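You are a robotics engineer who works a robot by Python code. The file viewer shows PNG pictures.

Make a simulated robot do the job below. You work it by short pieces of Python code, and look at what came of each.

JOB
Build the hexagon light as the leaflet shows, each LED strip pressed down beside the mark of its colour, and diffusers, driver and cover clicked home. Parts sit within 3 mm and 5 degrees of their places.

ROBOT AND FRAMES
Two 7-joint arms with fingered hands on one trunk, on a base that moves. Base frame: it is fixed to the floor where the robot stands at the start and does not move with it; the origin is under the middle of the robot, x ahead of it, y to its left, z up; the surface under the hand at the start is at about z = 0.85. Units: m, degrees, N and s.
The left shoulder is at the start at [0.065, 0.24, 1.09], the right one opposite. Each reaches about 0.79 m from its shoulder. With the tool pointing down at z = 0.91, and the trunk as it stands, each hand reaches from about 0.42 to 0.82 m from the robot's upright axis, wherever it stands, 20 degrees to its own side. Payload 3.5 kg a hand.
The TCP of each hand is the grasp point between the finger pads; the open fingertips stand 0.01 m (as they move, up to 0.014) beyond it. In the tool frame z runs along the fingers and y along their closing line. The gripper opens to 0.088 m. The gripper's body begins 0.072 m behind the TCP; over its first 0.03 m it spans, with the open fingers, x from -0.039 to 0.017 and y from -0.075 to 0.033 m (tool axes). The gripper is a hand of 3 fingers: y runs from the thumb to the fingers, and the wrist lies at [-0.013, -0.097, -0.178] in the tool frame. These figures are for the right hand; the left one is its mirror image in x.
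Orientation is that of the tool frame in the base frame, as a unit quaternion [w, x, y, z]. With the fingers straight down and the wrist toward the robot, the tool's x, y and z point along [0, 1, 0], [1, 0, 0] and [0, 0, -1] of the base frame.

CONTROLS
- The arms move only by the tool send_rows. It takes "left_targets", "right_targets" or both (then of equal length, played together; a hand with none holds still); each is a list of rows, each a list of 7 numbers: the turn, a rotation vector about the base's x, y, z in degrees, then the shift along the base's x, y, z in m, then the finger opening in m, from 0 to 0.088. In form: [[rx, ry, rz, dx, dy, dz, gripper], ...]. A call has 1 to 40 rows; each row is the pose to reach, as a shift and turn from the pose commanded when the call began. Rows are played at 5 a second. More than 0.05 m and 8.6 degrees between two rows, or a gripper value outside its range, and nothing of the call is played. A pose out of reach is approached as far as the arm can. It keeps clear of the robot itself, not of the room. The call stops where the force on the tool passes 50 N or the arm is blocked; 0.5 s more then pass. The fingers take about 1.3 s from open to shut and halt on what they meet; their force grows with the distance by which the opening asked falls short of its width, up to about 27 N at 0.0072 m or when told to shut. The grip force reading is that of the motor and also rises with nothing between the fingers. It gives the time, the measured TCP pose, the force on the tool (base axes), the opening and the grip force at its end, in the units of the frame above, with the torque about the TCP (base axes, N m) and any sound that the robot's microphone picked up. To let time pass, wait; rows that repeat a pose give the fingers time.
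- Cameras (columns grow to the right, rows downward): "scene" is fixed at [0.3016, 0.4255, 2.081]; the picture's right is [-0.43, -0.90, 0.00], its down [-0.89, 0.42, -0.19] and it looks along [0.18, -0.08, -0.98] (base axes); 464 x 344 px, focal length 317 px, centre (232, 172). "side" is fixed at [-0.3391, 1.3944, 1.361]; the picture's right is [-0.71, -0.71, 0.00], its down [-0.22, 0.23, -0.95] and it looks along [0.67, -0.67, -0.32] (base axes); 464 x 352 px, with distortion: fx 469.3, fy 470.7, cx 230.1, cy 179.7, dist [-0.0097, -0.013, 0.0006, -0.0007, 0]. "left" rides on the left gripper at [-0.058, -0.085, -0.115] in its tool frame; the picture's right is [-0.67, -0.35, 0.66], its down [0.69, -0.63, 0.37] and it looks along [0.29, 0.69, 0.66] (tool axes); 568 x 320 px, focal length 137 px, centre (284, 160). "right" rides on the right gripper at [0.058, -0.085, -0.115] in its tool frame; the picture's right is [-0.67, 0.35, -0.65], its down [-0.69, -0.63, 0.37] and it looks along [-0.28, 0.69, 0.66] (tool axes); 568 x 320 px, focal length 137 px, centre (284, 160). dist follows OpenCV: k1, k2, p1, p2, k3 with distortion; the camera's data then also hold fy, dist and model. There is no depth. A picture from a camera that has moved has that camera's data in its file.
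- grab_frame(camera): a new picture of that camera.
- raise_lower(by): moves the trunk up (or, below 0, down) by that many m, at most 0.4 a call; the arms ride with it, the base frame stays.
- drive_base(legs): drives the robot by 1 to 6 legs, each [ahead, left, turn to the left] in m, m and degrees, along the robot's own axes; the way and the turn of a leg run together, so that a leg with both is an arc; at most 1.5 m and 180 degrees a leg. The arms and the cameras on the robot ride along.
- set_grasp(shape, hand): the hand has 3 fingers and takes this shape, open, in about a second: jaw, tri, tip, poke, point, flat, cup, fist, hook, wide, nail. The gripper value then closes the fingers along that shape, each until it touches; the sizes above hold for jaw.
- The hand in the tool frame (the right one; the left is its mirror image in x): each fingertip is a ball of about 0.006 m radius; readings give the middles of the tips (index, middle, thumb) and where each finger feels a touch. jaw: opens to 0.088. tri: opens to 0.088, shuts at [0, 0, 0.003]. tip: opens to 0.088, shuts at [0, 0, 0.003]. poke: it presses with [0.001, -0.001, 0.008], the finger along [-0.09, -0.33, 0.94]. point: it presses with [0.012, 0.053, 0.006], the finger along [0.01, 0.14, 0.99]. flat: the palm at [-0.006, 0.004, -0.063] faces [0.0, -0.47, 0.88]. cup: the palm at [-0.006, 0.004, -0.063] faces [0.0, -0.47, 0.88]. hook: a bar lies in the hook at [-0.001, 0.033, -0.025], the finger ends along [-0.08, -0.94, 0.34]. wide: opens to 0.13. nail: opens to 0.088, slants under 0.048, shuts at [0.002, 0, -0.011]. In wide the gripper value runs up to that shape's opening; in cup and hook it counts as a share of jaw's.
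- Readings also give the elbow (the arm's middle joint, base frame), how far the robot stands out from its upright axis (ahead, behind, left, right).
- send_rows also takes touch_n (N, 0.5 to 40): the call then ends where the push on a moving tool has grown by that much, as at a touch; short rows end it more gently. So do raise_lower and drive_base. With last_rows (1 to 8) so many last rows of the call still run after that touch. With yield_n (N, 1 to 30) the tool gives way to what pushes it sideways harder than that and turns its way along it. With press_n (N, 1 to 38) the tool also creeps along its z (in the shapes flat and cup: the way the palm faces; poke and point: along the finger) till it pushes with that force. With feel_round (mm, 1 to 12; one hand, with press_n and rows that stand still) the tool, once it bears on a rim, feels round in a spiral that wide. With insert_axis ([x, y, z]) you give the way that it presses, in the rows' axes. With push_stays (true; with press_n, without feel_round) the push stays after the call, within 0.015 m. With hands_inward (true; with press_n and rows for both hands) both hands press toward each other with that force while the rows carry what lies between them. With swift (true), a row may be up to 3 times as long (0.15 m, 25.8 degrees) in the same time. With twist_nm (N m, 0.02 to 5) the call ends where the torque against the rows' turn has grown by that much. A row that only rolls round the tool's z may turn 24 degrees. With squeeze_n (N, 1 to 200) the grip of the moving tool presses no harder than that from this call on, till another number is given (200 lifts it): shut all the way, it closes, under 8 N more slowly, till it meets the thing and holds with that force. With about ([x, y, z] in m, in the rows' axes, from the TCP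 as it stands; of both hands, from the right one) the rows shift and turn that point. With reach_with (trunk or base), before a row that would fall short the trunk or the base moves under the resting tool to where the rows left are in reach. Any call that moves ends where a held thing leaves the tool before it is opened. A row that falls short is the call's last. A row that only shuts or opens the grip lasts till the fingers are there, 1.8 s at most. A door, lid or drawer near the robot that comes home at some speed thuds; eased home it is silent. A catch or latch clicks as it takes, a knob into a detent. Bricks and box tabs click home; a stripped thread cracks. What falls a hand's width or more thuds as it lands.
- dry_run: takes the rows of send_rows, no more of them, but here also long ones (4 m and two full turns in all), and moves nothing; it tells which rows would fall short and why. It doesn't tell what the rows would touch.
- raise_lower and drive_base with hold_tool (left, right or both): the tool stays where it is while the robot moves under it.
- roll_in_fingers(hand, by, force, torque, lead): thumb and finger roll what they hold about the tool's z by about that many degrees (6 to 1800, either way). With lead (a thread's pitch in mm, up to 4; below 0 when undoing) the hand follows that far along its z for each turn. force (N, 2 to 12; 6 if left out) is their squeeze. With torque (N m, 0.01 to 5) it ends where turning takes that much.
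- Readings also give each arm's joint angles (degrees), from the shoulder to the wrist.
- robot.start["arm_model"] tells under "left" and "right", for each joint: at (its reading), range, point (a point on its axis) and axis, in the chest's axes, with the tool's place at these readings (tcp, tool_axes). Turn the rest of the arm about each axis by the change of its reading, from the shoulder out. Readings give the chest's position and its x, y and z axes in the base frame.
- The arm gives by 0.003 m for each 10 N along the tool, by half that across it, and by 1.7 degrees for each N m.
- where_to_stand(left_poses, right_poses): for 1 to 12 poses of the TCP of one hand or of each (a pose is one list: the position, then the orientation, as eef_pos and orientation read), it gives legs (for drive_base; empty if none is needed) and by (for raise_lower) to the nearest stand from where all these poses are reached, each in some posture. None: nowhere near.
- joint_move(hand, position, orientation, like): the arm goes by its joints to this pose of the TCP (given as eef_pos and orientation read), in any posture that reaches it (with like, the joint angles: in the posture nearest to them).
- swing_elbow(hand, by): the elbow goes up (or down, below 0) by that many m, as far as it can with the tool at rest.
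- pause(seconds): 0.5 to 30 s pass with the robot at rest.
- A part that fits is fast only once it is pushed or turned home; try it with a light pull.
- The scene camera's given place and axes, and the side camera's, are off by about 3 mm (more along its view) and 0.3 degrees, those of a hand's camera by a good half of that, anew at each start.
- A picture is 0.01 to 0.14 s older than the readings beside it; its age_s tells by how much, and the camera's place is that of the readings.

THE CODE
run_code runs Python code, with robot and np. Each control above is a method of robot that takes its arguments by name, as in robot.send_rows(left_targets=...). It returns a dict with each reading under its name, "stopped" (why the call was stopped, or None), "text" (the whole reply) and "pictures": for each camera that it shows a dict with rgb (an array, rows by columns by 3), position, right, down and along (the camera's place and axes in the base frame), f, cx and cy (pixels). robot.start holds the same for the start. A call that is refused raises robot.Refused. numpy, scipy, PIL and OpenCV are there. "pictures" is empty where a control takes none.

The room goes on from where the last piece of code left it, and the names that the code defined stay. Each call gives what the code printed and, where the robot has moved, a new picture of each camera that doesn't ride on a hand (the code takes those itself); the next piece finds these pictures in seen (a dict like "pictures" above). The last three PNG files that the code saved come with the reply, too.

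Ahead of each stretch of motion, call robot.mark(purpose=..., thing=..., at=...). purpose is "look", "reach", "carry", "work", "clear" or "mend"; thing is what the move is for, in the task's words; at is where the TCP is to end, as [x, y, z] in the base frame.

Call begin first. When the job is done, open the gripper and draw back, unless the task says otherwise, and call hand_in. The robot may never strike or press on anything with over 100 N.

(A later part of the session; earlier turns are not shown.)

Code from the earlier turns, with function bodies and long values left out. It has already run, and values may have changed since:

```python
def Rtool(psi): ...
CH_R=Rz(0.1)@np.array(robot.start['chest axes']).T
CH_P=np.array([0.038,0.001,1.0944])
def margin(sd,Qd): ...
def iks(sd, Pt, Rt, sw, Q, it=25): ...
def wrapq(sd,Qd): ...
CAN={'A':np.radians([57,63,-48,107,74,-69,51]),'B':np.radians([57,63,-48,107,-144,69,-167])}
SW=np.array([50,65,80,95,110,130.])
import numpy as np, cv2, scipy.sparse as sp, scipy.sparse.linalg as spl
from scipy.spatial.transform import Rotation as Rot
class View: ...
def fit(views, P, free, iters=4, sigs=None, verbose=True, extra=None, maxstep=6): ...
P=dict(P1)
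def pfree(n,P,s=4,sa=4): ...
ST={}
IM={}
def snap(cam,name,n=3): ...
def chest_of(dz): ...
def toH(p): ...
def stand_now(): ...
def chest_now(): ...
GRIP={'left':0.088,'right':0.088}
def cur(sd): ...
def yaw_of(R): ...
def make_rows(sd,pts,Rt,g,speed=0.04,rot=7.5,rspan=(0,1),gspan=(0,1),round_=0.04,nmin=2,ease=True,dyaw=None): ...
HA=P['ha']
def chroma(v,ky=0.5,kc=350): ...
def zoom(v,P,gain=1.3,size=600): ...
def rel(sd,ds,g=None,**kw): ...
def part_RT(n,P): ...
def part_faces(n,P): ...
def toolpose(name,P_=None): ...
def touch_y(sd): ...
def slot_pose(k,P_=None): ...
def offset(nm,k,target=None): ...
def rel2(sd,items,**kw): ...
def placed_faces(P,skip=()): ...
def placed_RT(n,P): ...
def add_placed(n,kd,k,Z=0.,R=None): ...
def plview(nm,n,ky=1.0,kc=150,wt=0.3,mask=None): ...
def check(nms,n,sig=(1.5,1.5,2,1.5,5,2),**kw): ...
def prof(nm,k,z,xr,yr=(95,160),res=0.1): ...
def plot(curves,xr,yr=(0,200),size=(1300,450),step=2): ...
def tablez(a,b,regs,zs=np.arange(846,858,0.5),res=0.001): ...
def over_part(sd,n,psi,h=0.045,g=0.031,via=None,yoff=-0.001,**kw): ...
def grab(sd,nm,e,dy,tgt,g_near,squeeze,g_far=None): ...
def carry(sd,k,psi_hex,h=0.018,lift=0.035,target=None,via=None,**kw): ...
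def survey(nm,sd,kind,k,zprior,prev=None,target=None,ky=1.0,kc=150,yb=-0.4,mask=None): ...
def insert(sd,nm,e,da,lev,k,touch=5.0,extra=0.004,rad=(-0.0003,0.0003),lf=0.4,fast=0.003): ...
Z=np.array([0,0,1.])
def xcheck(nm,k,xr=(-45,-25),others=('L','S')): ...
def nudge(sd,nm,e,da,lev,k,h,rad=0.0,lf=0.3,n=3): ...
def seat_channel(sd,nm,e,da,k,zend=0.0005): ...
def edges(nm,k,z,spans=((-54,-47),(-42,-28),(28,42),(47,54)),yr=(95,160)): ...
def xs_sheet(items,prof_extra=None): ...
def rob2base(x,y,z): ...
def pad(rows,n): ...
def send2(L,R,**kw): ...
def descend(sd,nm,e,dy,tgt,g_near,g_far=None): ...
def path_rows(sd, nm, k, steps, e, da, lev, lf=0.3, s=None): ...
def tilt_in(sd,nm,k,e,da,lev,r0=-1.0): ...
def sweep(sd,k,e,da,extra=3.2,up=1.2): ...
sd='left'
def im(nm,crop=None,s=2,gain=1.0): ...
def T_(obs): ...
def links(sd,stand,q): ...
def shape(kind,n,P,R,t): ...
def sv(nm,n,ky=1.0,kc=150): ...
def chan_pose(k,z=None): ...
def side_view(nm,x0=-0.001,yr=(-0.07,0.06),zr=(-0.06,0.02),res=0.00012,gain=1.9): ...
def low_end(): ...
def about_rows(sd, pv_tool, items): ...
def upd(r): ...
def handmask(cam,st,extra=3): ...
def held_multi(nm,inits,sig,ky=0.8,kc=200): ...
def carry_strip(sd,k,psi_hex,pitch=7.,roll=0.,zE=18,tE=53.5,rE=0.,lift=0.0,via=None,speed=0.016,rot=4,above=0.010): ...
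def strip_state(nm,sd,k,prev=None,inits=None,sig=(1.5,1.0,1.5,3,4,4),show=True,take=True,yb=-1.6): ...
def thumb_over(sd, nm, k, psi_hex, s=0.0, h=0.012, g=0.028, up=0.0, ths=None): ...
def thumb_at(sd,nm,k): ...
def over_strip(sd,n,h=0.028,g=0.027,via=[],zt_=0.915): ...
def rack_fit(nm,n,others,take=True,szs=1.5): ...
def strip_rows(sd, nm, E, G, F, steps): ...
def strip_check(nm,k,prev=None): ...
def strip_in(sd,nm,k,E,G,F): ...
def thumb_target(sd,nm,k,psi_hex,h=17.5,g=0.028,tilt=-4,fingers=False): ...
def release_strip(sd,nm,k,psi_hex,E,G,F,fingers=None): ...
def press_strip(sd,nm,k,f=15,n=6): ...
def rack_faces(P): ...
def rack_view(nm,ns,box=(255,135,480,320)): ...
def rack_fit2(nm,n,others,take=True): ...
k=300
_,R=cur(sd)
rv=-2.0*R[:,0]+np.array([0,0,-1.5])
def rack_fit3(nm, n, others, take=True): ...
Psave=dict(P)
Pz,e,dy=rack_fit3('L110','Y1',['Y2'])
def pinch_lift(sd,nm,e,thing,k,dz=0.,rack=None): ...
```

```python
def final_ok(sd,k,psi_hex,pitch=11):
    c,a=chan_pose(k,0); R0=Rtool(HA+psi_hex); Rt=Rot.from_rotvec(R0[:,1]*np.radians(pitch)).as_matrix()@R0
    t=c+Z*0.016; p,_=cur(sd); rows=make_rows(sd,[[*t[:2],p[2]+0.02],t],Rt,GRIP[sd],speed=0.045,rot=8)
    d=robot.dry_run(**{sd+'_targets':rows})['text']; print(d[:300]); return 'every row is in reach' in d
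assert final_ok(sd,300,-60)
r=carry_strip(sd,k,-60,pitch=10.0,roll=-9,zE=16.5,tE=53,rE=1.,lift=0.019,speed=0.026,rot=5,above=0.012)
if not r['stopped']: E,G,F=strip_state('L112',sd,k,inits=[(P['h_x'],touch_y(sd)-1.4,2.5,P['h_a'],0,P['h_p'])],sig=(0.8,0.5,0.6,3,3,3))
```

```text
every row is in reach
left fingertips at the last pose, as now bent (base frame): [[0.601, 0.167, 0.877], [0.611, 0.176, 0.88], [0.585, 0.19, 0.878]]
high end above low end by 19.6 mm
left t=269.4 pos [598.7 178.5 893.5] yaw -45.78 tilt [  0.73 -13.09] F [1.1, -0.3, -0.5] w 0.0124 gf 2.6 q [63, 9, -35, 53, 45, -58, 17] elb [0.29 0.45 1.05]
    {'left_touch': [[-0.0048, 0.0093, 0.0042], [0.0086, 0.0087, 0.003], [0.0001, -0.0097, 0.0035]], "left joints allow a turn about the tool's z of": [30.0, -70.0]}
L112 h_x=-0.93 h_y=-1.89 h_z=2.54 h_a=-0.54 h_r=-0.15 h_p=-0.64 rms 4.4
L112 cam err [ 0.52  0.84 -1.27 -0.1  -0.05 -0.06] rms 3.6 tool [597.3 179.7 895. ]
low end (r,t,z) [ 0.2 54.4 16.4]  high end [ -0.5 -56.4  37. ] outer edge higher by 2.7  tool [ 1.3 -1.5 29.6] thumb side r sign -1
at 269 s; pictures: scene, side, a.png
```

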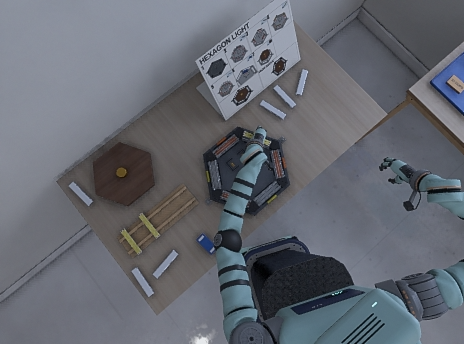

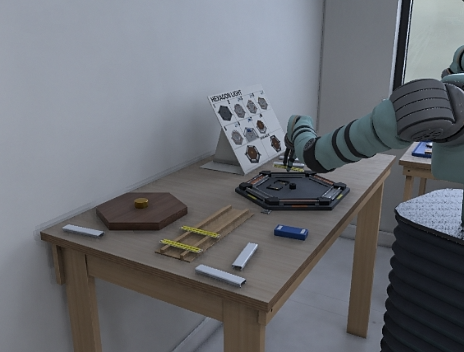

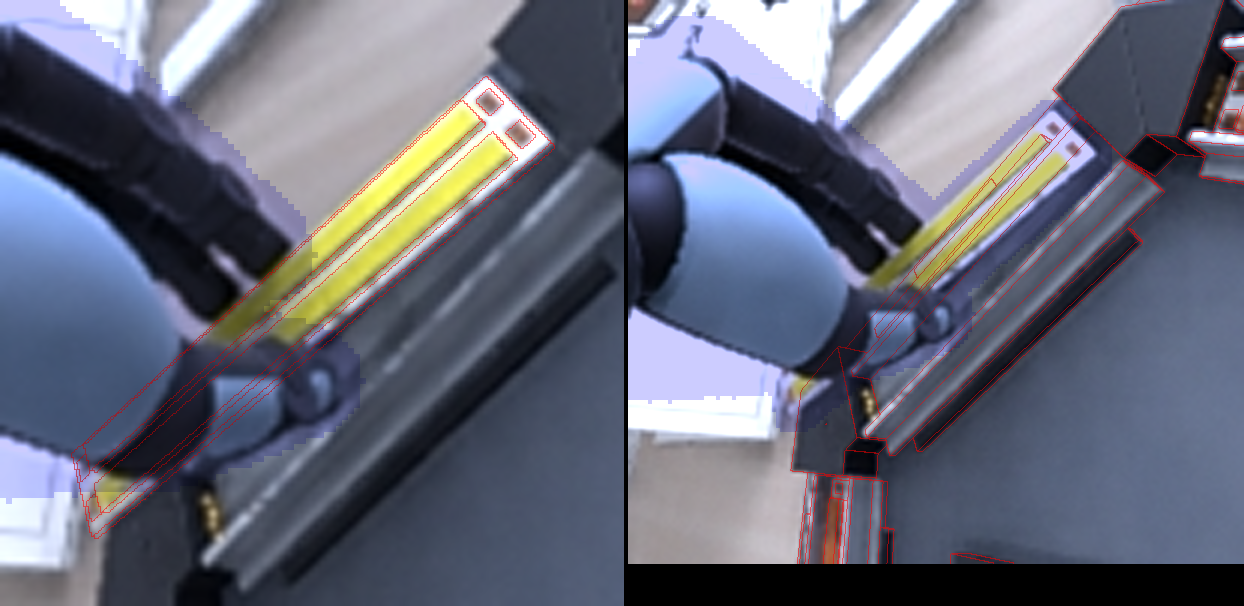

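```python
r=strip_in(sd,'L112',k,E,G,F)
E,G,F=strip_state('L113',sd,k,prev='L112',inits=[(P['h_x'],P['h_y'],2.5,P['h_a'],0,P['h_p'])],sig=(0.8,0.5,0.6,3,3,3))
```

```text
sigma 1.0 planned high end [ -0.  -54.2  25.5] roll left 0.03
left t=272.1 pos [597.8 179.1 882.6] yaw -44.54 tilt [ 7.23 -7.17] F [-0.3, 0.6, 0.4] w 0.0124 gf 3.5 q [69, 5, -35, 40, 48, -63, 15] elb [0.29 0.42 1.08]
    {'left_touch': [[-0.0047, 0.0095, 0.0041], [0.0088, 0.0088, 0.0032], [0.0, -0.0083, 0.0027]], "left joints allow a turn about the tool's z of": [20.0, -50.0]}
L113 h_x=-0.86 h_y=-1.84 h_z=2.48 h_a=-0.53 h_r=-0.51 h_p=-0.84 rms 5.2
L113 cam err [-0.68  0.79 -1.3   0.23  0.05 -0.16] rms 3.2 tool [595.2 179.2 883.6]
low end (r,t,z) [-1.8 56.1  4.9]  high end [ -1.5 -54.5  26.2] outer edge higher by 0.2  tool [ 0.2  0.4 18.1] thumb side r sign -1
at 272 s; pictures: scene, side, a.png
```

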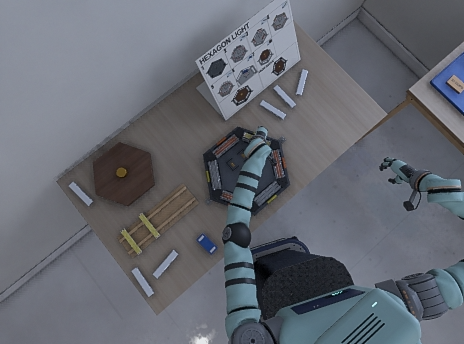

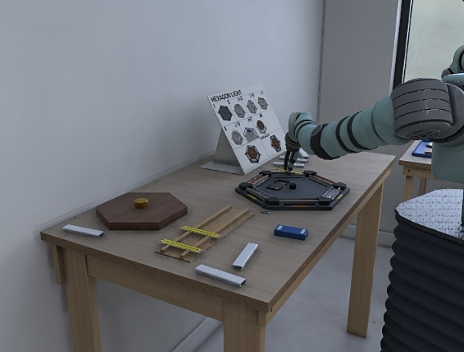

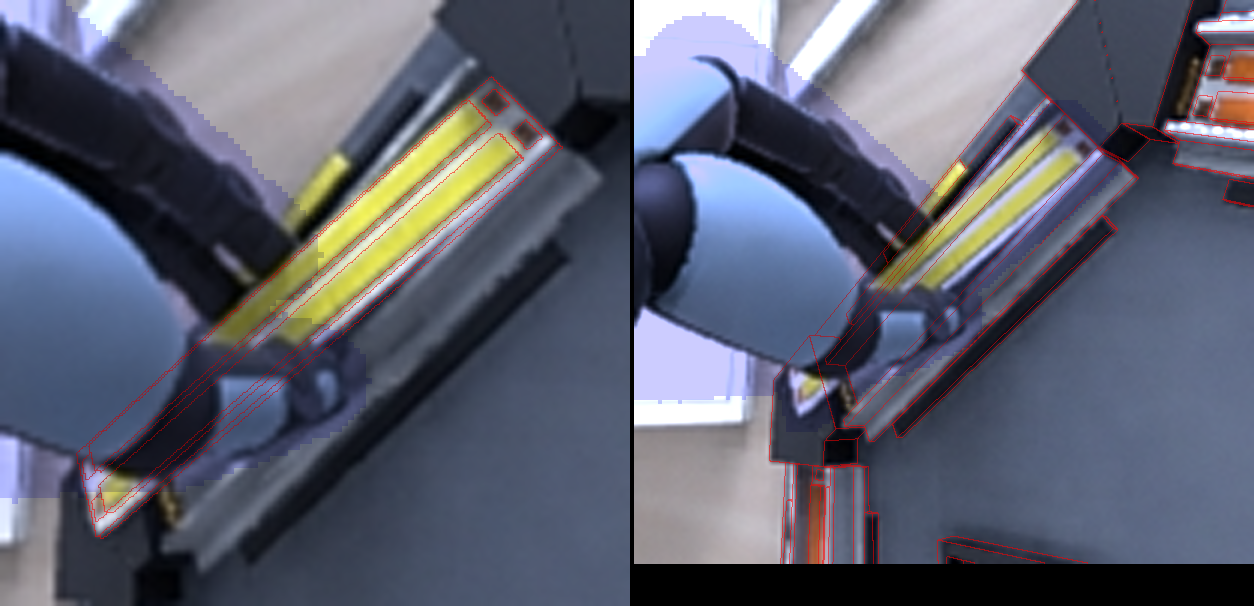

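```python
robot.mark(purpose='work',thing='first yellow strip',at=[*chan_pose(k)[0][:2],0.878])
E2=E+[0.7,0,0];G2=G+[0.7,0,0]
r=release_strip(sd,'L113',k,-60,E2,G2,F,fingers=True)
Ph=strip_check('L114',k,prev='L113')
```

```text
fingers
left t=274.8 pos [584.7 190.8 884.8] yaw -44.92 tilt [3.07 2.76] F [0.1, 0.5, 0.8] w 0.0256 gf 0.1 q [69, 6, -28, 38, 60, -69, 11] elb [0.29 0.42 1.08]
    {"left joints allow a turn about the tool's z of": [10.0, -60.0]}
L114 cam err [-0.41  1.28 -2.05 -0.08  0.14 -0.16] rms 3.3 tool [581.8 191.  885.6]
s300_x=0.36(0.53)  s300_y=0.84(0.29)  s300_z=0.08(0.71)  s300_a=0.20(0.68)  s300_r=-0.89(1.52)  s300_p=0.03(0.92)
rms 3.1 tips [array([ 0.4, -8.3, 18.3]), array([ 0.3,  6.1, 17.1]), array([-39.5,  -2. ,  21.3])]
at 275 s; pictures: scene, side, a.png
```

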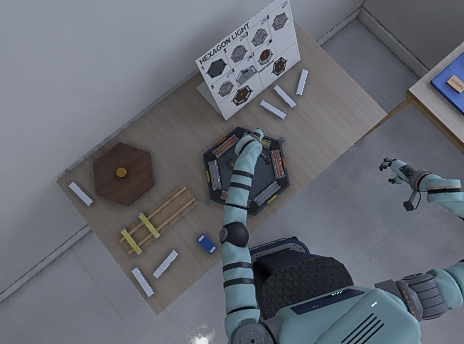

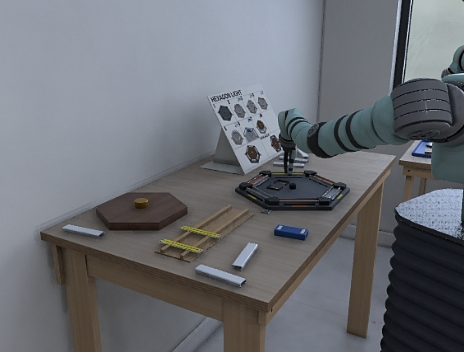

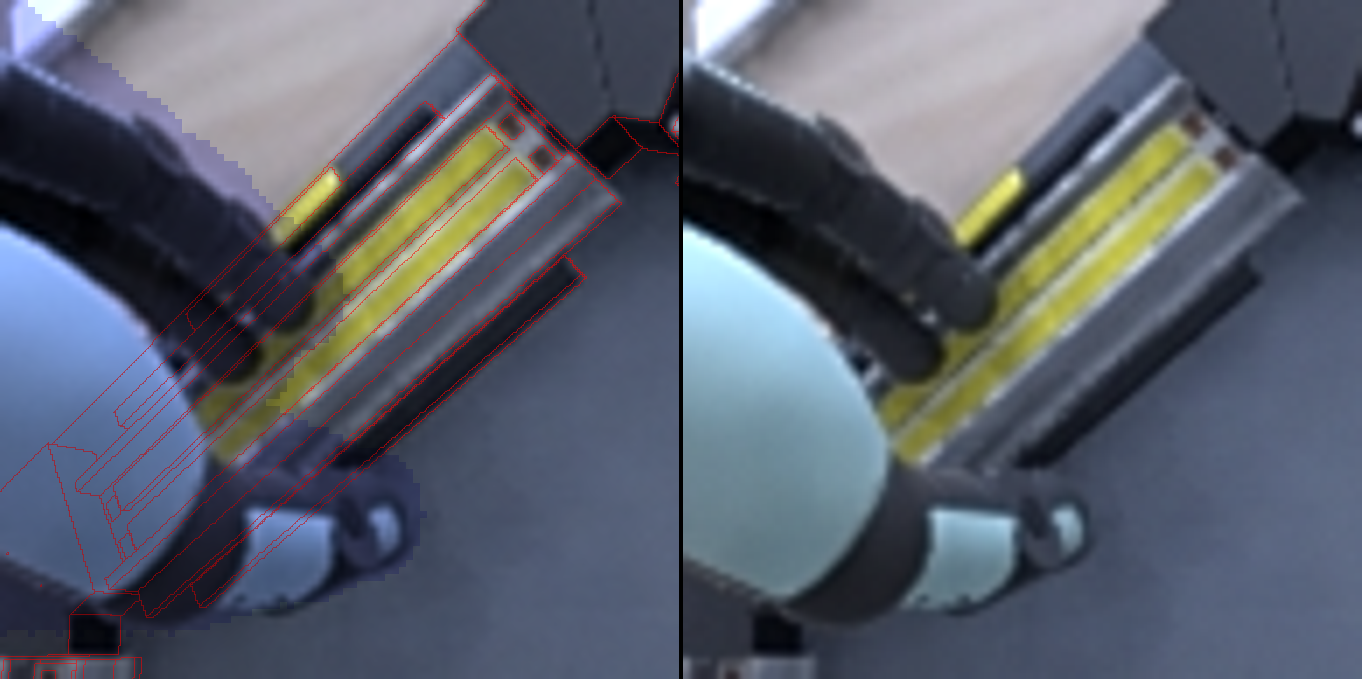

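```python
def rack_view(nm,ns,box=(255,135,480,320)):
    p=IM[nm]; v=View(p,'L',lambda P:rack_faces(P)+sum([part_faces(o,P) for o in ns],[]),box,handmask('left',p['st'],2),focus=('R.r',ns[0]+'.')+(tuple(n+'.' for n in ns[1:]) if P.get('nb',0) else ()),name=nm,wt=0.3,tile=30)
    v.uses=lambda k:k.startswith(('rk_',)+tuple(n+'_' for n in ns)) or k=='sz'
    return chroma(v,1.3,120)
def descend2(sd,nm,e,dy,tgt,g,roll=-1.8):
    t,R=toolpose(nm); R0=Rtool(yaw_of(R)+dy); Rn=Rot.from_rotvec(R0[:,0]*np.radians(roll)).as_matrix()@R0
    rv=np.degrees(Rot.from_matrix(Rn@R.T).as_rotvec()); d=R@e-Rn@(np.array(tgt)*1e-3); h=-d[2]
    return rel2(sd,[(rv*f,np.array([d[0]*f,d[1]*f,d[2]+rem]),g) for f,rem in ((0.7,h*0.65),(1,h*0.3),(1,0.002),(1,0),(1,0),(1,0))])
r=press_strip(sd,'L114',k)
print('heard' ,r.get('heard'))
if r.get('heard'):
    robot.mark(purpose='reach',thing='second yellow strip',at=[P['Y2_x']*1e-3,P['Y2_y']*1e-3,0.869])
    r=over_strip(sd,'Y2',h=0.028,g=0.027,zt_=0.915)
    Pz,e,dy=rack_fit3('L115','Y2',['Y3'])
    P['nb']=1; _=rack_fit3('L115','Y2',['Y3'],take=False); P['nb']=0
```

```text
left t=275.5 pos [583.2 190.  880.6] yaw -44.79 tilt [2.89 3.19] F [0.6, 0.8, -0.1] w 0.0256 gf 0.0 q [69, 6, -28, 37, 60, -69, 11] elb [0.3  0.42 1.08]
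    {"left joints allow a turn about the tool's z of": [10.0, -60.0]}
left t=277.2 pos [584.1 187.9 878.6] yaw -44.94 tilt [2.03 2.58] F [0.4, 1.1, 15.7] w 0.0247 gf 0.0 q [69, 5, -28, 35, 59, -67, 9] elb [0.29 0.42 1.09]
    {'left_mean force': [1.05, 0.06, 12.49], 'left_touch': [[-0.0077, 0.0191, 0.0098], [0.0081, 0.0228, 0.0084], None], 'right_mean force': [0.11, -0.09, -0.01], "left joints allow a turn about the tool's z of": [10.0, -50.0], 'heard': 'snap'}
heard snap
left t=281.5 pos [471.7 693.9 885.7] yaw -74.37 tilt [ 0.81 -0.  ] F [1.1, 0.0, -0.4] w 0.0252 gf 0.0 q [27, 54, 4, 63, 120, -111, -43] elb [0.18 0.73 1.04]
    {"left joints allow a turn about the tool's z of": [180.0, -230.0]}
L115 sz 11.04 tilt err [-0.14  0.06 -0.16] rms 3.1 4.1 part in tool [-0.3 -0.5 19.6] dyaw 0.29 up in tool [ 0.2  -0.79]
L115 sz 11.04 tilt err [-0.09 -0.08 -0.03] rms 3.9 4.2 part in tool [-0.3 -0.3 19.9] dyaw 0.22 up in tool [ 0.36 -0.7 ]
at 282 s; pictures: scene, side, a.png
```

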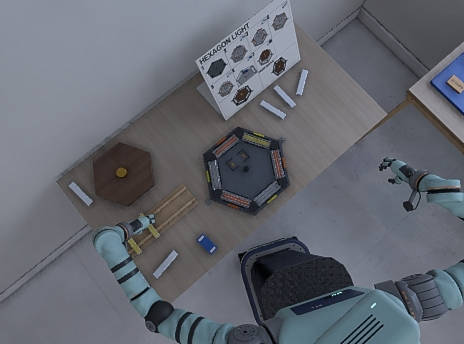

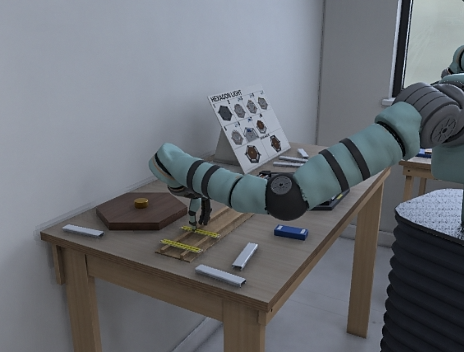

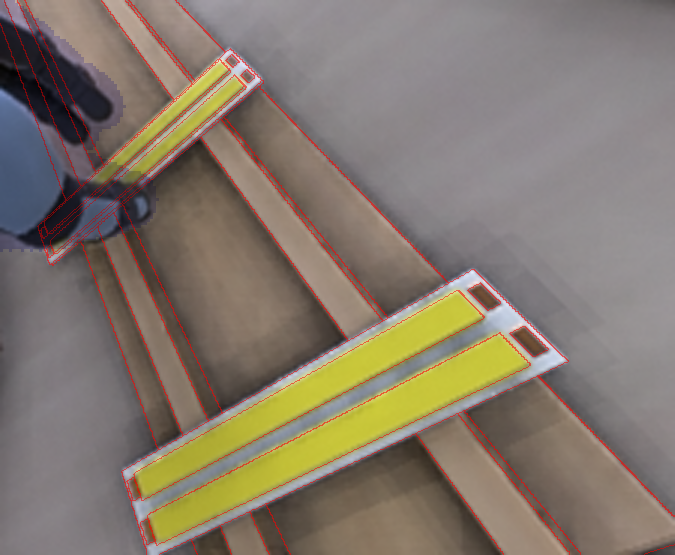

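```python
for s_ in 'xya': P['Y2_'+s_]=Pz['Y2_'+s_]
r=descend2(sd,'L115',e,dy,(-0.2,-1.5,4.3),0.027)
Pz,e,dy=rack_fit3('L116','Y2',['Y3'])
print(ST['left_fingertips'],ST.get('left_touch'))
k=60; ok=False
if 3.9<=e[2]*1000<=4.9: ok=pinch_lift(sd,'L117',e,'second yellow strip',k,rack=('Y2',['Y3']))
```

```text
left t=282.8 pos [471.5 693.7 871.1] yaw -74.02 tilt [-1.31 -0.53] F [0.4, 0.6, 0.3] w 0.0252 gf 0.1 q [26, 52, 5, 60, 120, -110, -46] elb [0.18 0.72 1.04]
    {'left_mean force': [-0.4, -0.01, -0.65], 'right_mean force': [-0.25, 0.05, -0.13], "left joints allow a turn about the tool's z of": [50.0, -220.0]}
L116 sz 11.27 tilt err [-0.13 -0.01 -0.04] rms 2.9 4.1 part in tool [ 0.  -1.8  4.4] dyaw -0.23 up in tool [0.01 1.59]
[[-0.0055, 0.0201, 0.0041], [0.0088, 0.0202, 0.0035], [0.0008, -0.02, 0.0029]] None
left t=284.0 pos [471.5 693.7 871.1] yaw -74.02 tilt [-1.31 -0.53] F [0.4, -0.1, -0.3] w 0.0148 gf 3.0 q [26, 52, 5, 60, 120, -110, -46] elb [0.18 0.72 1.04]
    {'left_mean force': [-0.16, -0.03, -0.04], 'left_touch': [[-0.0057, 0.0098, 0.0028], [0.0087, 0.0094, 0.0034], [0.0003, -0.0102, 0.0025]], 'right_mean force': [0.09, 0.54, 0.16], "left joints allow a turn about the tool's z of": [50.0, -220.0]}
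span 27.8 [[-0.0043, 0.0129, 0.0041], [0.0088, 0.0127, 0.0038], [-0.0007, -0.015, 0.0018]]
L117a sz 11.21 tilt err [-0.15  0.03 -0.05] rms 2.7 4.1 part in tool [-0.2 -1.7  4.4] dyaw 0.18 up in tool [-0.01  1.54]
left t=285.3 pos [471.2 694.2 887.7] yaw -74.13 tilt [-1.31 -0.53] F [-0.1, -1.1, 1.1] w 0.0147 gf 2.5 q [26, 54, 5, 62, 122, -111, -43] elb [0.17 0.73 1.05]
    {'left_touch': [[-0.0059, 0.0093, 0.0026], [0.0088, 0.008, 0.0026], [-0.0007, -0.009, 0.0029]], "left joints allow a turn about the tool's z of": [180.0, -230.0]}
[[-0.0043, 0.0129, 0.0041], [0.0088, 0.0127, 0.0038], [-0.0007, -0.015, 0.0018]]
L117 h_x=-0.46 h_y=-2.60 h_z=3.12 h_a=0.86 h_r=0.43 h_p=0.05 rms 3.5
ok True
at 285 s; pictures: scene, side, a.png, b.png
```

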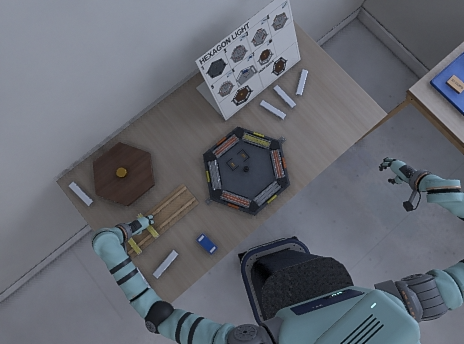

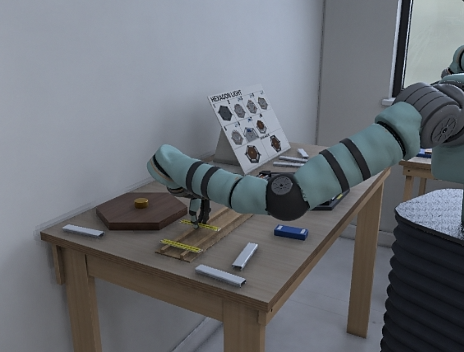

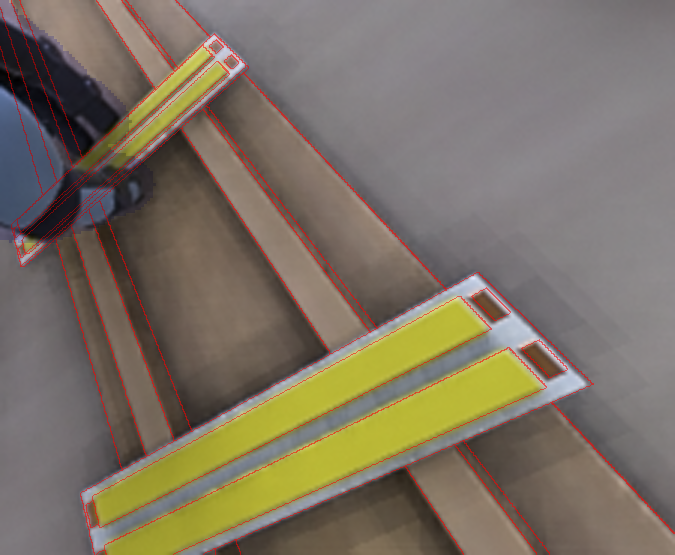

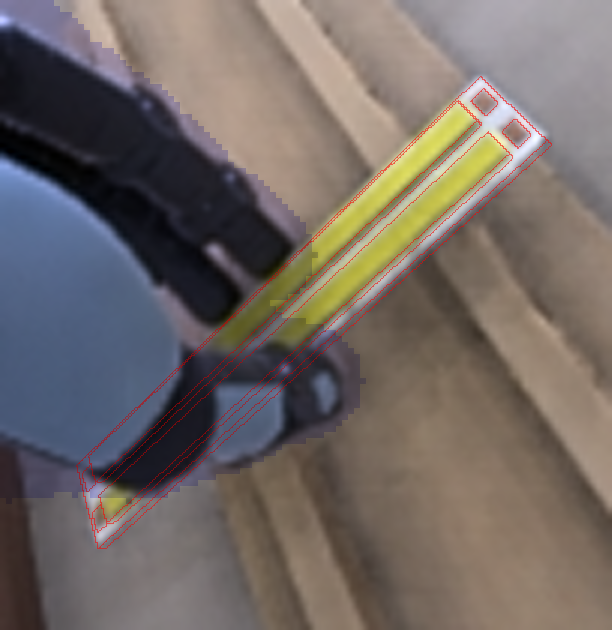

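```python
assert final_ok(sd,60,-120)
r=carry_strip(sd,k,-120,pitch=10.0,roll=-9,zE=16.5,tE=53,rE=-1.,lift=0.019,speed=0.026,rot=5,above=0.012)
if not r['stopped']: E,G,F=strip_state('L118',sd,k,inits=[(P['h_x'],touch_y(sd)-1.4,2.8,P['h_a'],0,P['h_p'])],sig=(0.8,0.5,0.6,3,3,3))
```

```text
every row is in reach
left fingertips at the last pose, as now bent (base frame): [[0.532, 0.376, 0.877], [0.545, 0.373, 0.88], [0.543, 0.402, 0.88]]
high end above low end by 19.6 mm
left t=289.2 pos [541.3 383.7 896.5] yaw -107.45 tilt [-11.42  -7.07] F [-0.7, -0.6, 0.7] w 0.0149 gf 2.5 q [52, 27, -10, 55, 113, -108, -56] elb [0.28 0.57 1.04]
    {'left_touch': [[-0.0052, 0.0076, 0.0029], [0.01, 0.0084, 0.0029], [0.0006, -0.0111, 0.0025]], "left joints allow a turn about the tool's z of": [40.0, -180.0]}
L118 h_x=0.14 h_y=-2.77 h_z=3.02 h_a=0.48 h_r=-0.33 h_p=-1.31 rms 5.5
L118 cam err [-0.34 -2.91  0.32  0.08 -0.16  0.13] rms 3.5 tool [538.3 383.1 897.6]
low end (r,t,z) [-2.5 53.9 17.6]  high end [ -2.9 -56.5  40. ] outer edge higher by -3.0  tool [-4.9 -0.5 32.2] thumb side r sign 1
at 289 s; pictures: scene, side, a.png
```

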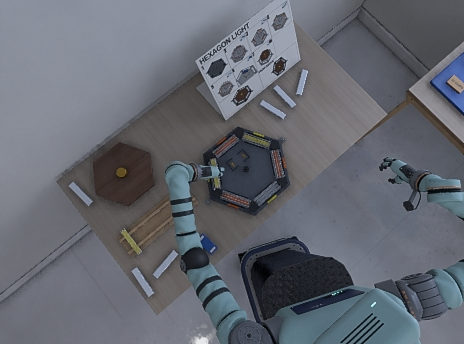

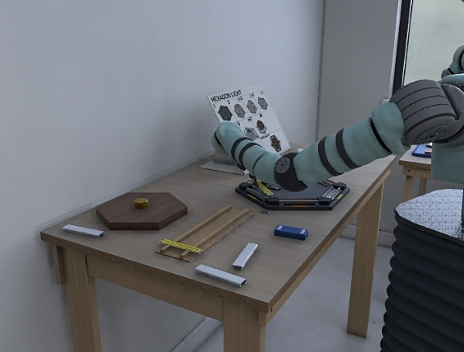

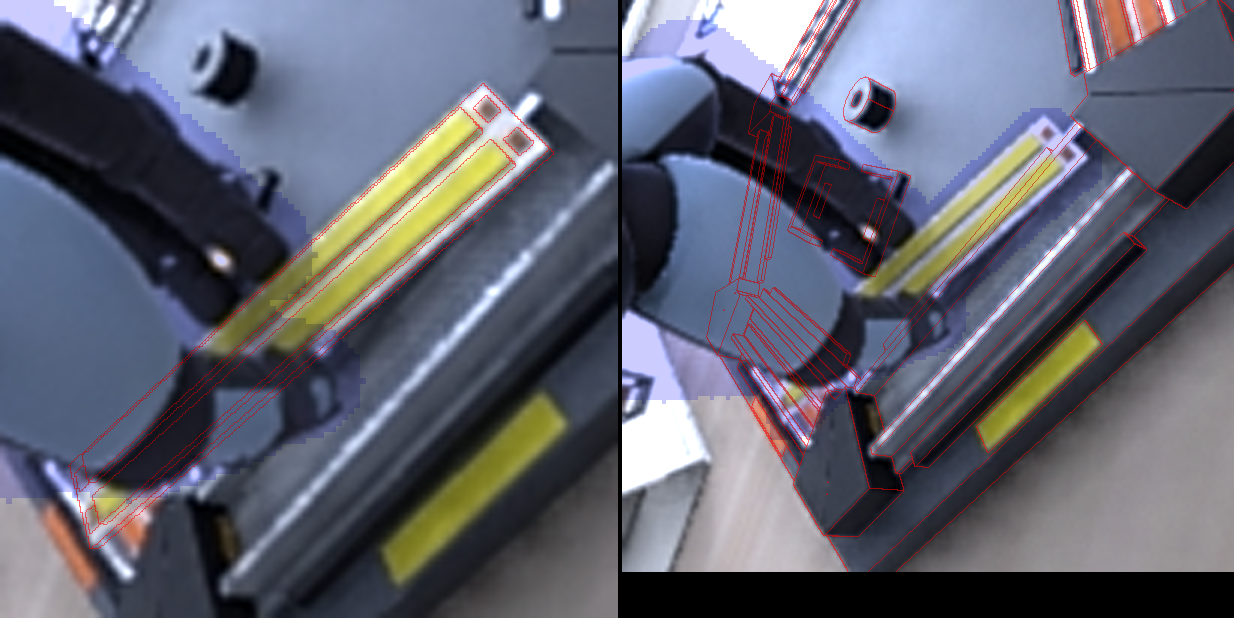

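```python
r=strip_in(sd,'L118',k,E,G,F)
E,G,F=strip_state('L119',sd,k,prev='L118',inits=[(P['h_x'],P['h_y'],2.9,P['h_a'],0,P['h_p'])],sig=(0.8,0.5,0.6,3,3,3))
```

```text
sigma -1.0 planned high end [  0.  -54.2  25.5] roll left 0.04
left t=291.3 pos [538.8 387.4 881.2] yaw -105.53 tilt [-1.95 -9.23] F [0.4, 0.1, -0.1] w 0.0149 gf 2.6 q [51, 27, -15, 60, 104, -106, -51] elb [0.28 0.57 1.03]
    {'left_touch': [[-0.0053, 0.0083, 0.0042], [0.0091, 0.0084, 0.0024], [0.001, -0.0097, 0.0039]], "left joints allow a turn about the tool's z of": [50.0, -160.0]}
L119 h_x=0.22 h_y=-2.88 h_z=3.04 h_a=0.65 h_r=-0.04 h_p=-1.61 rms 7.0
L119 cam err [ 1.31 -1.76 -0.76  0.02 -0.22  0.13] rms 3.8 tool [536.  386.8 882.3]
low end (r,t,z) [ 1.  57.2  3. ]  high end [  1.  -53.3  25. ] outer edge higher by 0.1  tool [-1.9  2.7 16.9] thumb side r sign 1
at 291 s; pictures: scene, side, a.png
```

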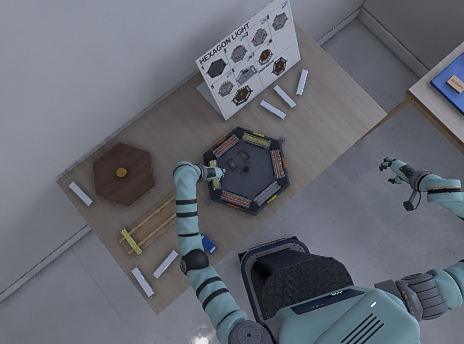

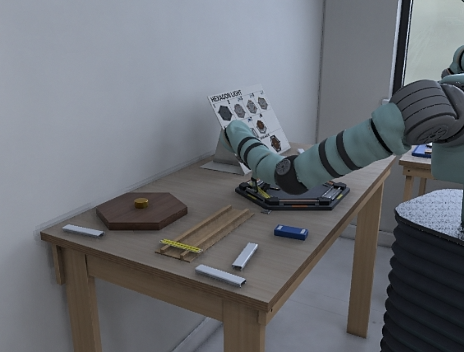

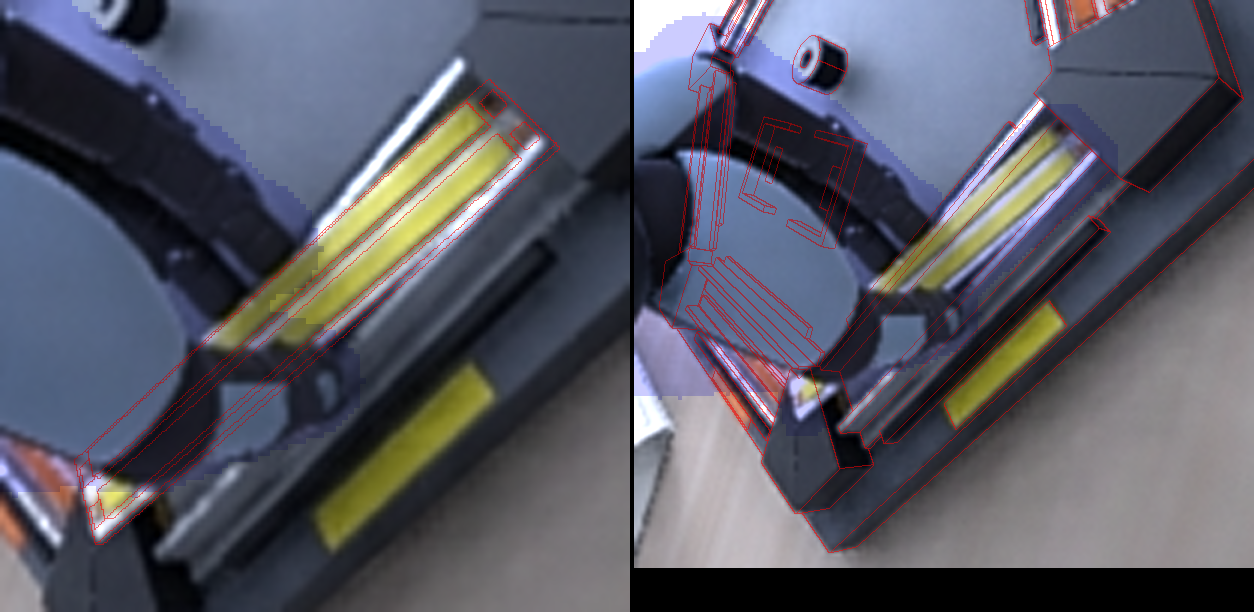

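```python
robot.mark(purpose='work',thing='second yellow strip',at=[*chan_pose(k)[0][:2],0.878])
r=release_strip(sd,'L119',k,-120,E,G,F)
Ph=strip_check('L120',k,prev='L119')
```

```text
thumb
left t=294.1 pos [536.6 366.7 883.5] yaw -104.71 tilt [-3.65  1.28] F [0.4, 0.0, 0.1] w 0.0248 gf 0.0 q [59, 24, -16, 44, 111, -111, -48] elb [0.3  0.54 1.06]
    {"left joints allow a turn about the tool's z of": [10.0, -210.0]}
L120 cam err [ 0.31 -2.03 -0.62  0.11 -0.02  0.  ] rms 3.5 tool [533.7 365.3 884.9]
s60_x=-0.24(0.50)  s60_y=0.04(0.25)  s60_z=0.12(0.78)  s60_a=-0.08(0.52)  s60_r=0.15(1.64)  s60_p=0.48(0.89)
rms 4.8 tips [array([-42.1,   5.9,  19.9]), array([-39.9,  -8.4,  19.1]), array([-1.1,  0.4, 18. ])]
at 294 s; pictures: scene, side, a.png
```

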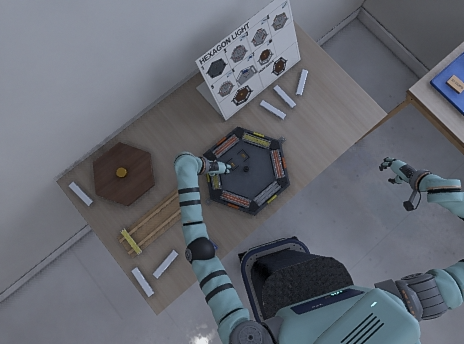

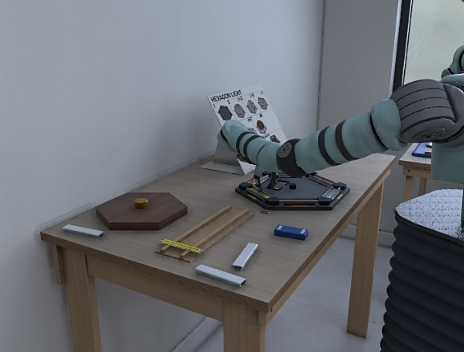

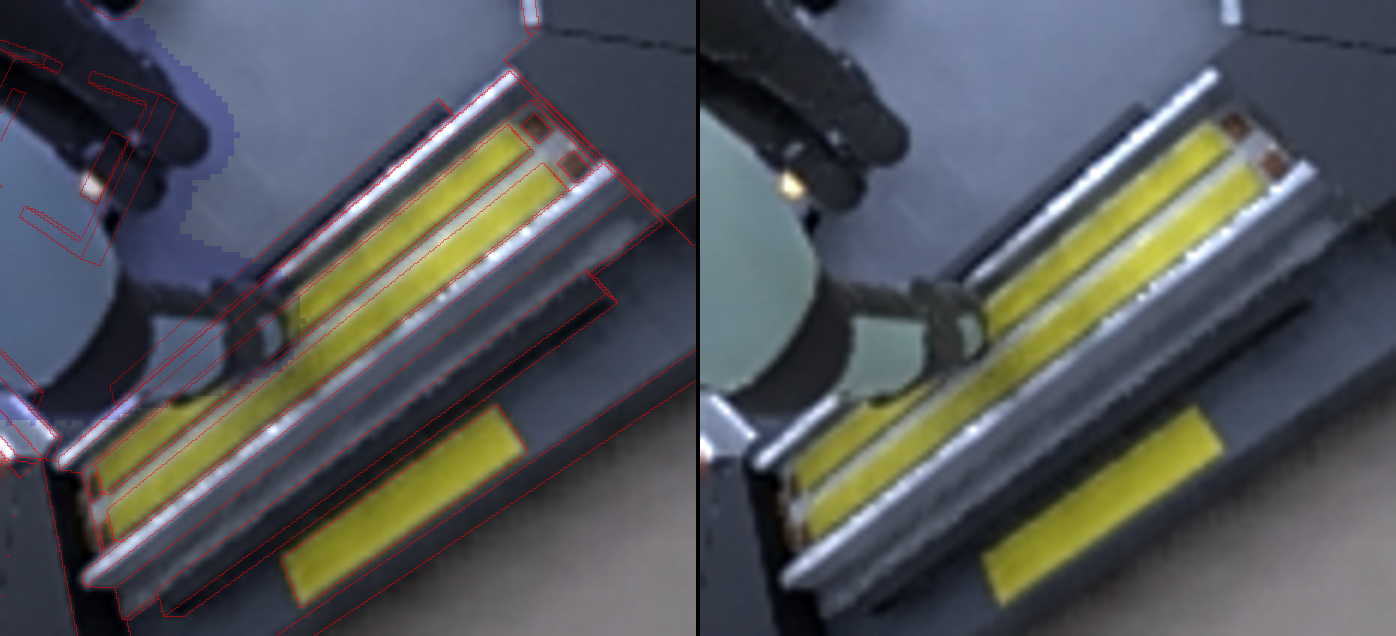

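```python
r=press_strip(sd,'L120',k)
print('heard' ,r.get('heard'))
if r.get('heard'):
    robot.mark(purpose='reach',thing='third yellow strip',at=[P['Y3_x']*1e-3,P['Y3_y']*1e-3,0.869])
    r=over_strip(sd,'Y3',h=0.028,g=0.027,zt_=0.915)
    Pz,e,dy=rack_fit3('L121','Y3',[])
    c,a=chan_pose(180,0); R0=Rtool(HA); p,_=cur(sd)
    for pitch,roll in ((10,-9),(11,0),(10,9),(0,0)):
        Rt=Rot.from_rotvec(R0[:,1]*np.radians(pitch)).as_matrix()@Rot.from_rotvec(R0[:,0]*np.radians(roll)).as_matrix()@R0
        t=c+Z*0.016; rows=make_rows(sd,[[*p[:2],0.91],[*t[:2],0.91],t],Rt,GRIP[sd],speed=0.026,rot=5,rspan=(0.08,0.92))
        print(pitch,roll,robot.dry_run(left_targets=rows)['text'][:400])
```

```text
left t=294.7 pos [536.6 366.5 879.6] yaw -104.71 tilt [-3.65  1.28] F [0.4, 0.1, 1.0] w 0.0249 gf 0.0 q [59, 24, -16, 43, 111, -111, -49] elb [0.3  0.54 1.06]
    {'left_touch': [None, None, [-0.0027, -0.0225, 0.0102]], "left joints allow a turn about the tool's z of": [10.0, -210.0]}
left t=296.4 pos [538.6 365.9 877.8] yaw -104.72 tilt [-3.01  0.85] F [0.0, 0.7, 17.2] w 0.0264 gf 0.1 q [59, 23, -16, 42, 110, -110, -51] elb [0.29 0.53 1.06]
    {'left_mean force': [0.32, 1.44, 12.32], 'left_touch': [None, None, [-0.0045, -0.0229, 0.0102]], 'right_mean force': [-0.18, 0.15, -0.13], "left joints allow a turn about the tool's z of": [10.0, -210.0], 'heard': 'snap'}
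heard snap
left t=300.0 pos [443.9 778.9 887.5] yaw -75.07 tilt [-0.71  0.14] F [0.0, 0.6, 0.0] w 0.0273 gf 0.1 q [28, 60, 7, 47, 128, -119, -54] elb [0.18 0.75 1.07]
    {"left joints allow a turn about the tool's z of": [20.0, -230.0]}
L121 sz 11.76 tilt err [-0.05 -0.06  0.02] rms 3.3 4.2 part in tool [ 1.4 -0.  19.9] dyaw 0.07 up in tool [-0.17  0.67]
10 -9 every row is in reach
left fingertips at the last pose, as now bent (base frame): [[0.407, 0.234, 0.879], [0.403, 0.248, 0.881], [0.367, 0.23, 0.874]]
11 0 every row is in reach
left fingertips at the last pose, as now bent (base frame): [[0.406, 0.235, 0.876], [0.403, 0.248, 0.878], [0.367, 0.229, 0.877]]
10 9 every row is in reach
left fingertips at the last pose, as now bent (base frame): [[0.406, 0.235, 0.873], [0.402, 0.249, 0.875], [0.367, 0.229, 0.881]]
0 0 every row is in reach
left fingertips at the last pose, as now bent (base frame): [[0.407, 0.234, 0.877], [0.403, 0.248, 0.876], [0.367, 0.229, 0.877]]
at 300 s; pictures: scene, side, a.png
```

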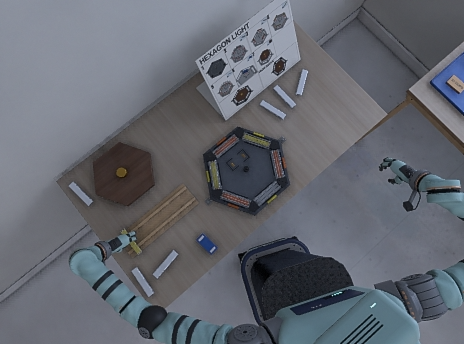

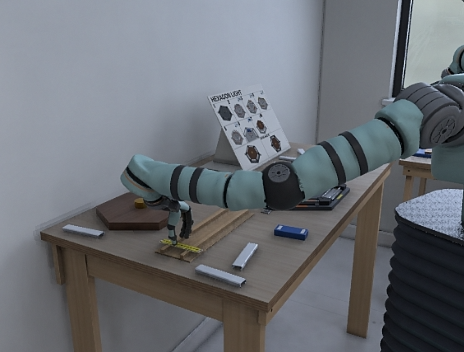

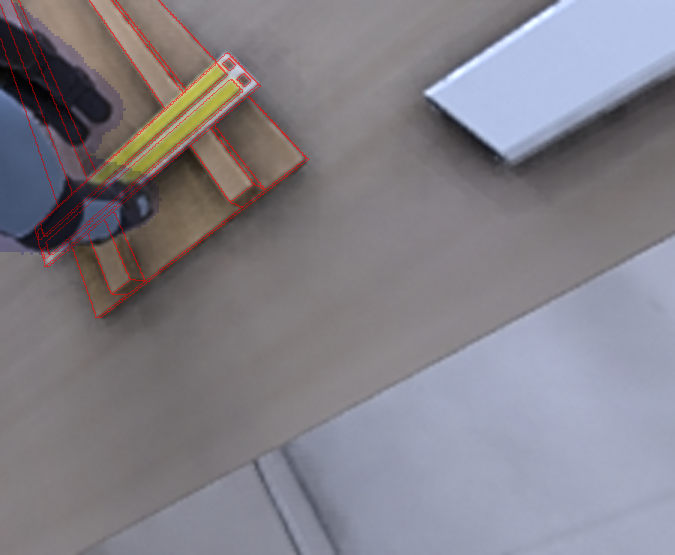

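```python
def ik_R(sd,pos,Rt,fam='A'):
    global CH_R,CH_P
    Rc,pc=chest_now(); CH_R,CH_P=chest_of(stand_now()[3]); k_=len(SW)
    Q,e_,Pp=iks(sd,np.repeat((Rc.T@(np.array(pos)-pc))[None],k_,0),np.repeat((Rc.T@Rt)[None],k_,0),SW,np.tile(CAN[fam],(k_,1)),25)
    Qd=wrapq(sd,np.degrees(Q)); mg=margin(sd,Qd).min(1); el=Pp[:,3]@Rc.T+pc
    for i in range(k_):
        if e_[i]<0.002 and mg[i]>0: print('   ',np.round(Qd[i]),'margin %.0f'%mg[i],'elbow hex',np.round(toH(el[i]),2),'z %.3f'%el[i,2])
for pitch,roll in ((10,-9),(10,9),(11,0)):
    Rt=Rot.from_rotvec(R0[:,1]*np.radians(pitch)).as_matrix()@Rot.from_rotvec(R0[:,0]*np.radians(roll)).as_matrix()@R0
    print(pitch,roll); ik_R(sd,c+Z*0.016,Rt)
for s_ in 'xya': P['Y3_'+s_]=Pz['Y3_'+s_]
r=descend2(sd,'L121',e,dy,(-0.2,-1.5,4.3),0.027)
Pz,e,dy=rack_fit3('L122','Y3',[])
print(ST['left_fingertips'],ST.get('left_touch'))
k=180; ok=False
if 3.9<=e[2]*1000<=4.8: ok=pinch_lift(sd,'L123',e,'third yellow strip',k,rack=('Y3',[]))
```

```text
10 -9
    [  51.   10.  -60.   97.   67. -158.  151.] margin 6 elbow hex [-0.2   0.26] z 0.993
    [  61.   15.  -70.   97.   79. -155.  161.] margin 9 elbow hex [-0.17  0.26] z 1.034
    [  71.   18.  -80.   97.   85. -145.  165.] margin 7 elbow hex [-0.14  0.25] z 1.081
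    [  81.   19.  -91.   97.   88. -133.  166.] margin 6 elbow hex [-0.13  0.23] z 1.131
    [  92.   17. -102.   97.   91. -119.  167.] margin 5 elbow hex [-0.13  0.21] z 1.180
    [ 105.   13. -115.   97.   94. -101.  166.] margin 6 elbow hex [-0.15  0.17] z 1.238
10 9
    [  55.   12.  -53.   92.   85. -156.  150.] margin 8 elbow hex [-0.18  0.26] z 1.012
    [  63.   17.  -63.   92.   90. -144.  151.] margin 20 elbow hex [-0.15  0.26] z 1.052
    [  73.   21.  -75.   92.   93. -131.  150.] margin 22 elbow hex [-0.13  0.26] z 1.098
    [  83.   23.  -86.   93.   95. -117.  149.] margin 23 elbow hex [-0.12  0.25] z 1.147
    [  93.   22.  -98.   92.   98. -103.  148.] margin 24 elbow hex [-0.12  0.23] z 1.195
    [ 106.   18. -114.   92.  102.  -84.  145.] margin 27 elbow hex [-0.14  0.2 ] z 1.253
11 0
    [  53.   10.  -56.   94.   78. -159.  152.] margin 5 elbow hex [-0.19  0.26] z 1.004
    [  62.   16.  -66.   94.   85. -151.  157.] margin 13 elbow hex [-0.16  0.26] z 1.044
    [  72.   19.  -77.   95.   89. -139.  158.] margin 14 elbow hex [-0.14  0.25] z 1.091
    [  82.   20.  -88.   95.   92. -125.  158.] margin 14 elbow hex [-0.13  0.24] z 1.140
    [  93.   20. -100.   95.   94. -111.  157.] margin 15 elbow hex [-0.13  0.22] z 1.189
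    [ 106.   15. -114.   94.   98.  -92.  155.] margin 17 elbow hex [-0.15  0.18] z 1.247
left t=301.2 pos [446.1 775.9 871. ] yaw -75.18 tilt [-1.46 -0.31] F [-0.1, 0.0, 0.4] w 0.0273 gf 0.1 q [28, 58, 7, 44, 126, -118, -57] elb [0.18 0.74 1.07]
    {'left_mean force': [-0.05, -0.13, 0.19], 'right_mean force': [-0.15, 0.17, 0.14], "left joints allow a turn about the tool's z of": [20.0, -230.0]}
L122 sz 11.76 tilt err [-0.24 -0.08  0.05] rms 3.4 4.4 part in tool [-0.  -2.8  5. ] dyaw 0.12 up in tool [0.06 1.47]
[[-0.0053, 0.0193, 0.0034], [0.0089, 0.0184, 0.0038], [-0.0001, -0.0211, 0.0024]] None
at 301 s; pictures: scene, side, a.png
```

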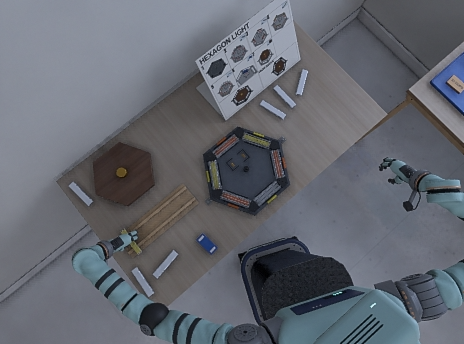

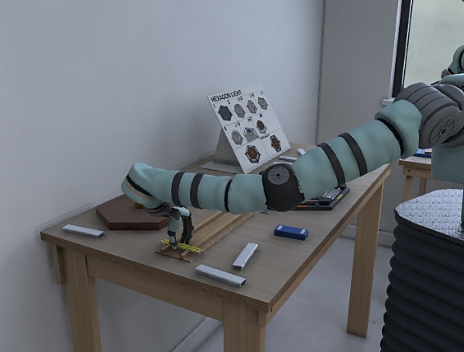

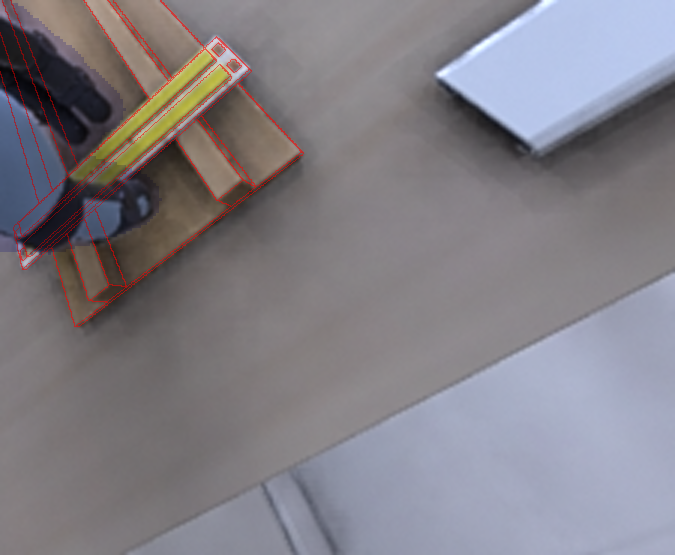

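```python
for s_ in 'xya': P['Y3_'+s_]=Pz['Y3_'+s_]
ok=pinch_lift(sd,'L123',e,'third yellow strip',k,dz=-0.0005,rack=('Y3',[]))
```

```text
left t=302.5 pos [444.5 776.7 870.9] yaw -75.18 tilt [-1.46 -0.31] F [0.0, 0.3, 1.7] w 0.0102 gf 3.0 q [29, 58, 7, 43, 126, -118, -58] elb [0.18 0.74 1.07]
    {'left_touch': [[-0.0055, 0.0083, 0.0039], [0.0096, 0.0065, 0.0046], [0.0001, -0.0106, 0.0034]], "left joints allow a turn about the tool's z of": [20.0, -230.0]}
span 27.7 [[-0.0048, 0.0123, 0.0041], [0.0101, 0.0103, 0.0043], [0.0002, -0.0164, 0.0032]]
L123a sz 12.09 tilt err [-0.26 -0.09  0.2 ] rms 3.3 4.8 part in tool [ 0.  -2.9  5. ] dyaw 2.39 up in tool [0.19 1.39]
STOPPED: stopped in row 4 (left hand): the held thing left the tool; the commanded pose is now the measured one
left t=303.8 pos [444.5 777.5 882.6] yaw -75.18 tilt [-1.46 -0.31] F [0.3, -0.3, -0.7] w 0.0000 gf 3.0 q [28, 59, 7, 46, 128, -119, -55] elb [0.18 0.75 1.07]
    {"left joints allow a turn about the tool's z of": [20.0, -230.0], 'stopped in row 4 (left hand)': 'the held thing left the tool; the commanded pose is now the measured one'}
[[-0.0057, 0.0055, 0.0043], [0.0088, 0.003, 0.0038], [-0.0002, -0.006, 0.0037]]
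L123 h_x=-0.65 h_y=-2.83 h_z=3.68 h_a=0.72 h_r=-1.48 h_p=1.52 rms 8.2
ok False
at 304 s; pictures: scene, side, a.png, b.png
```

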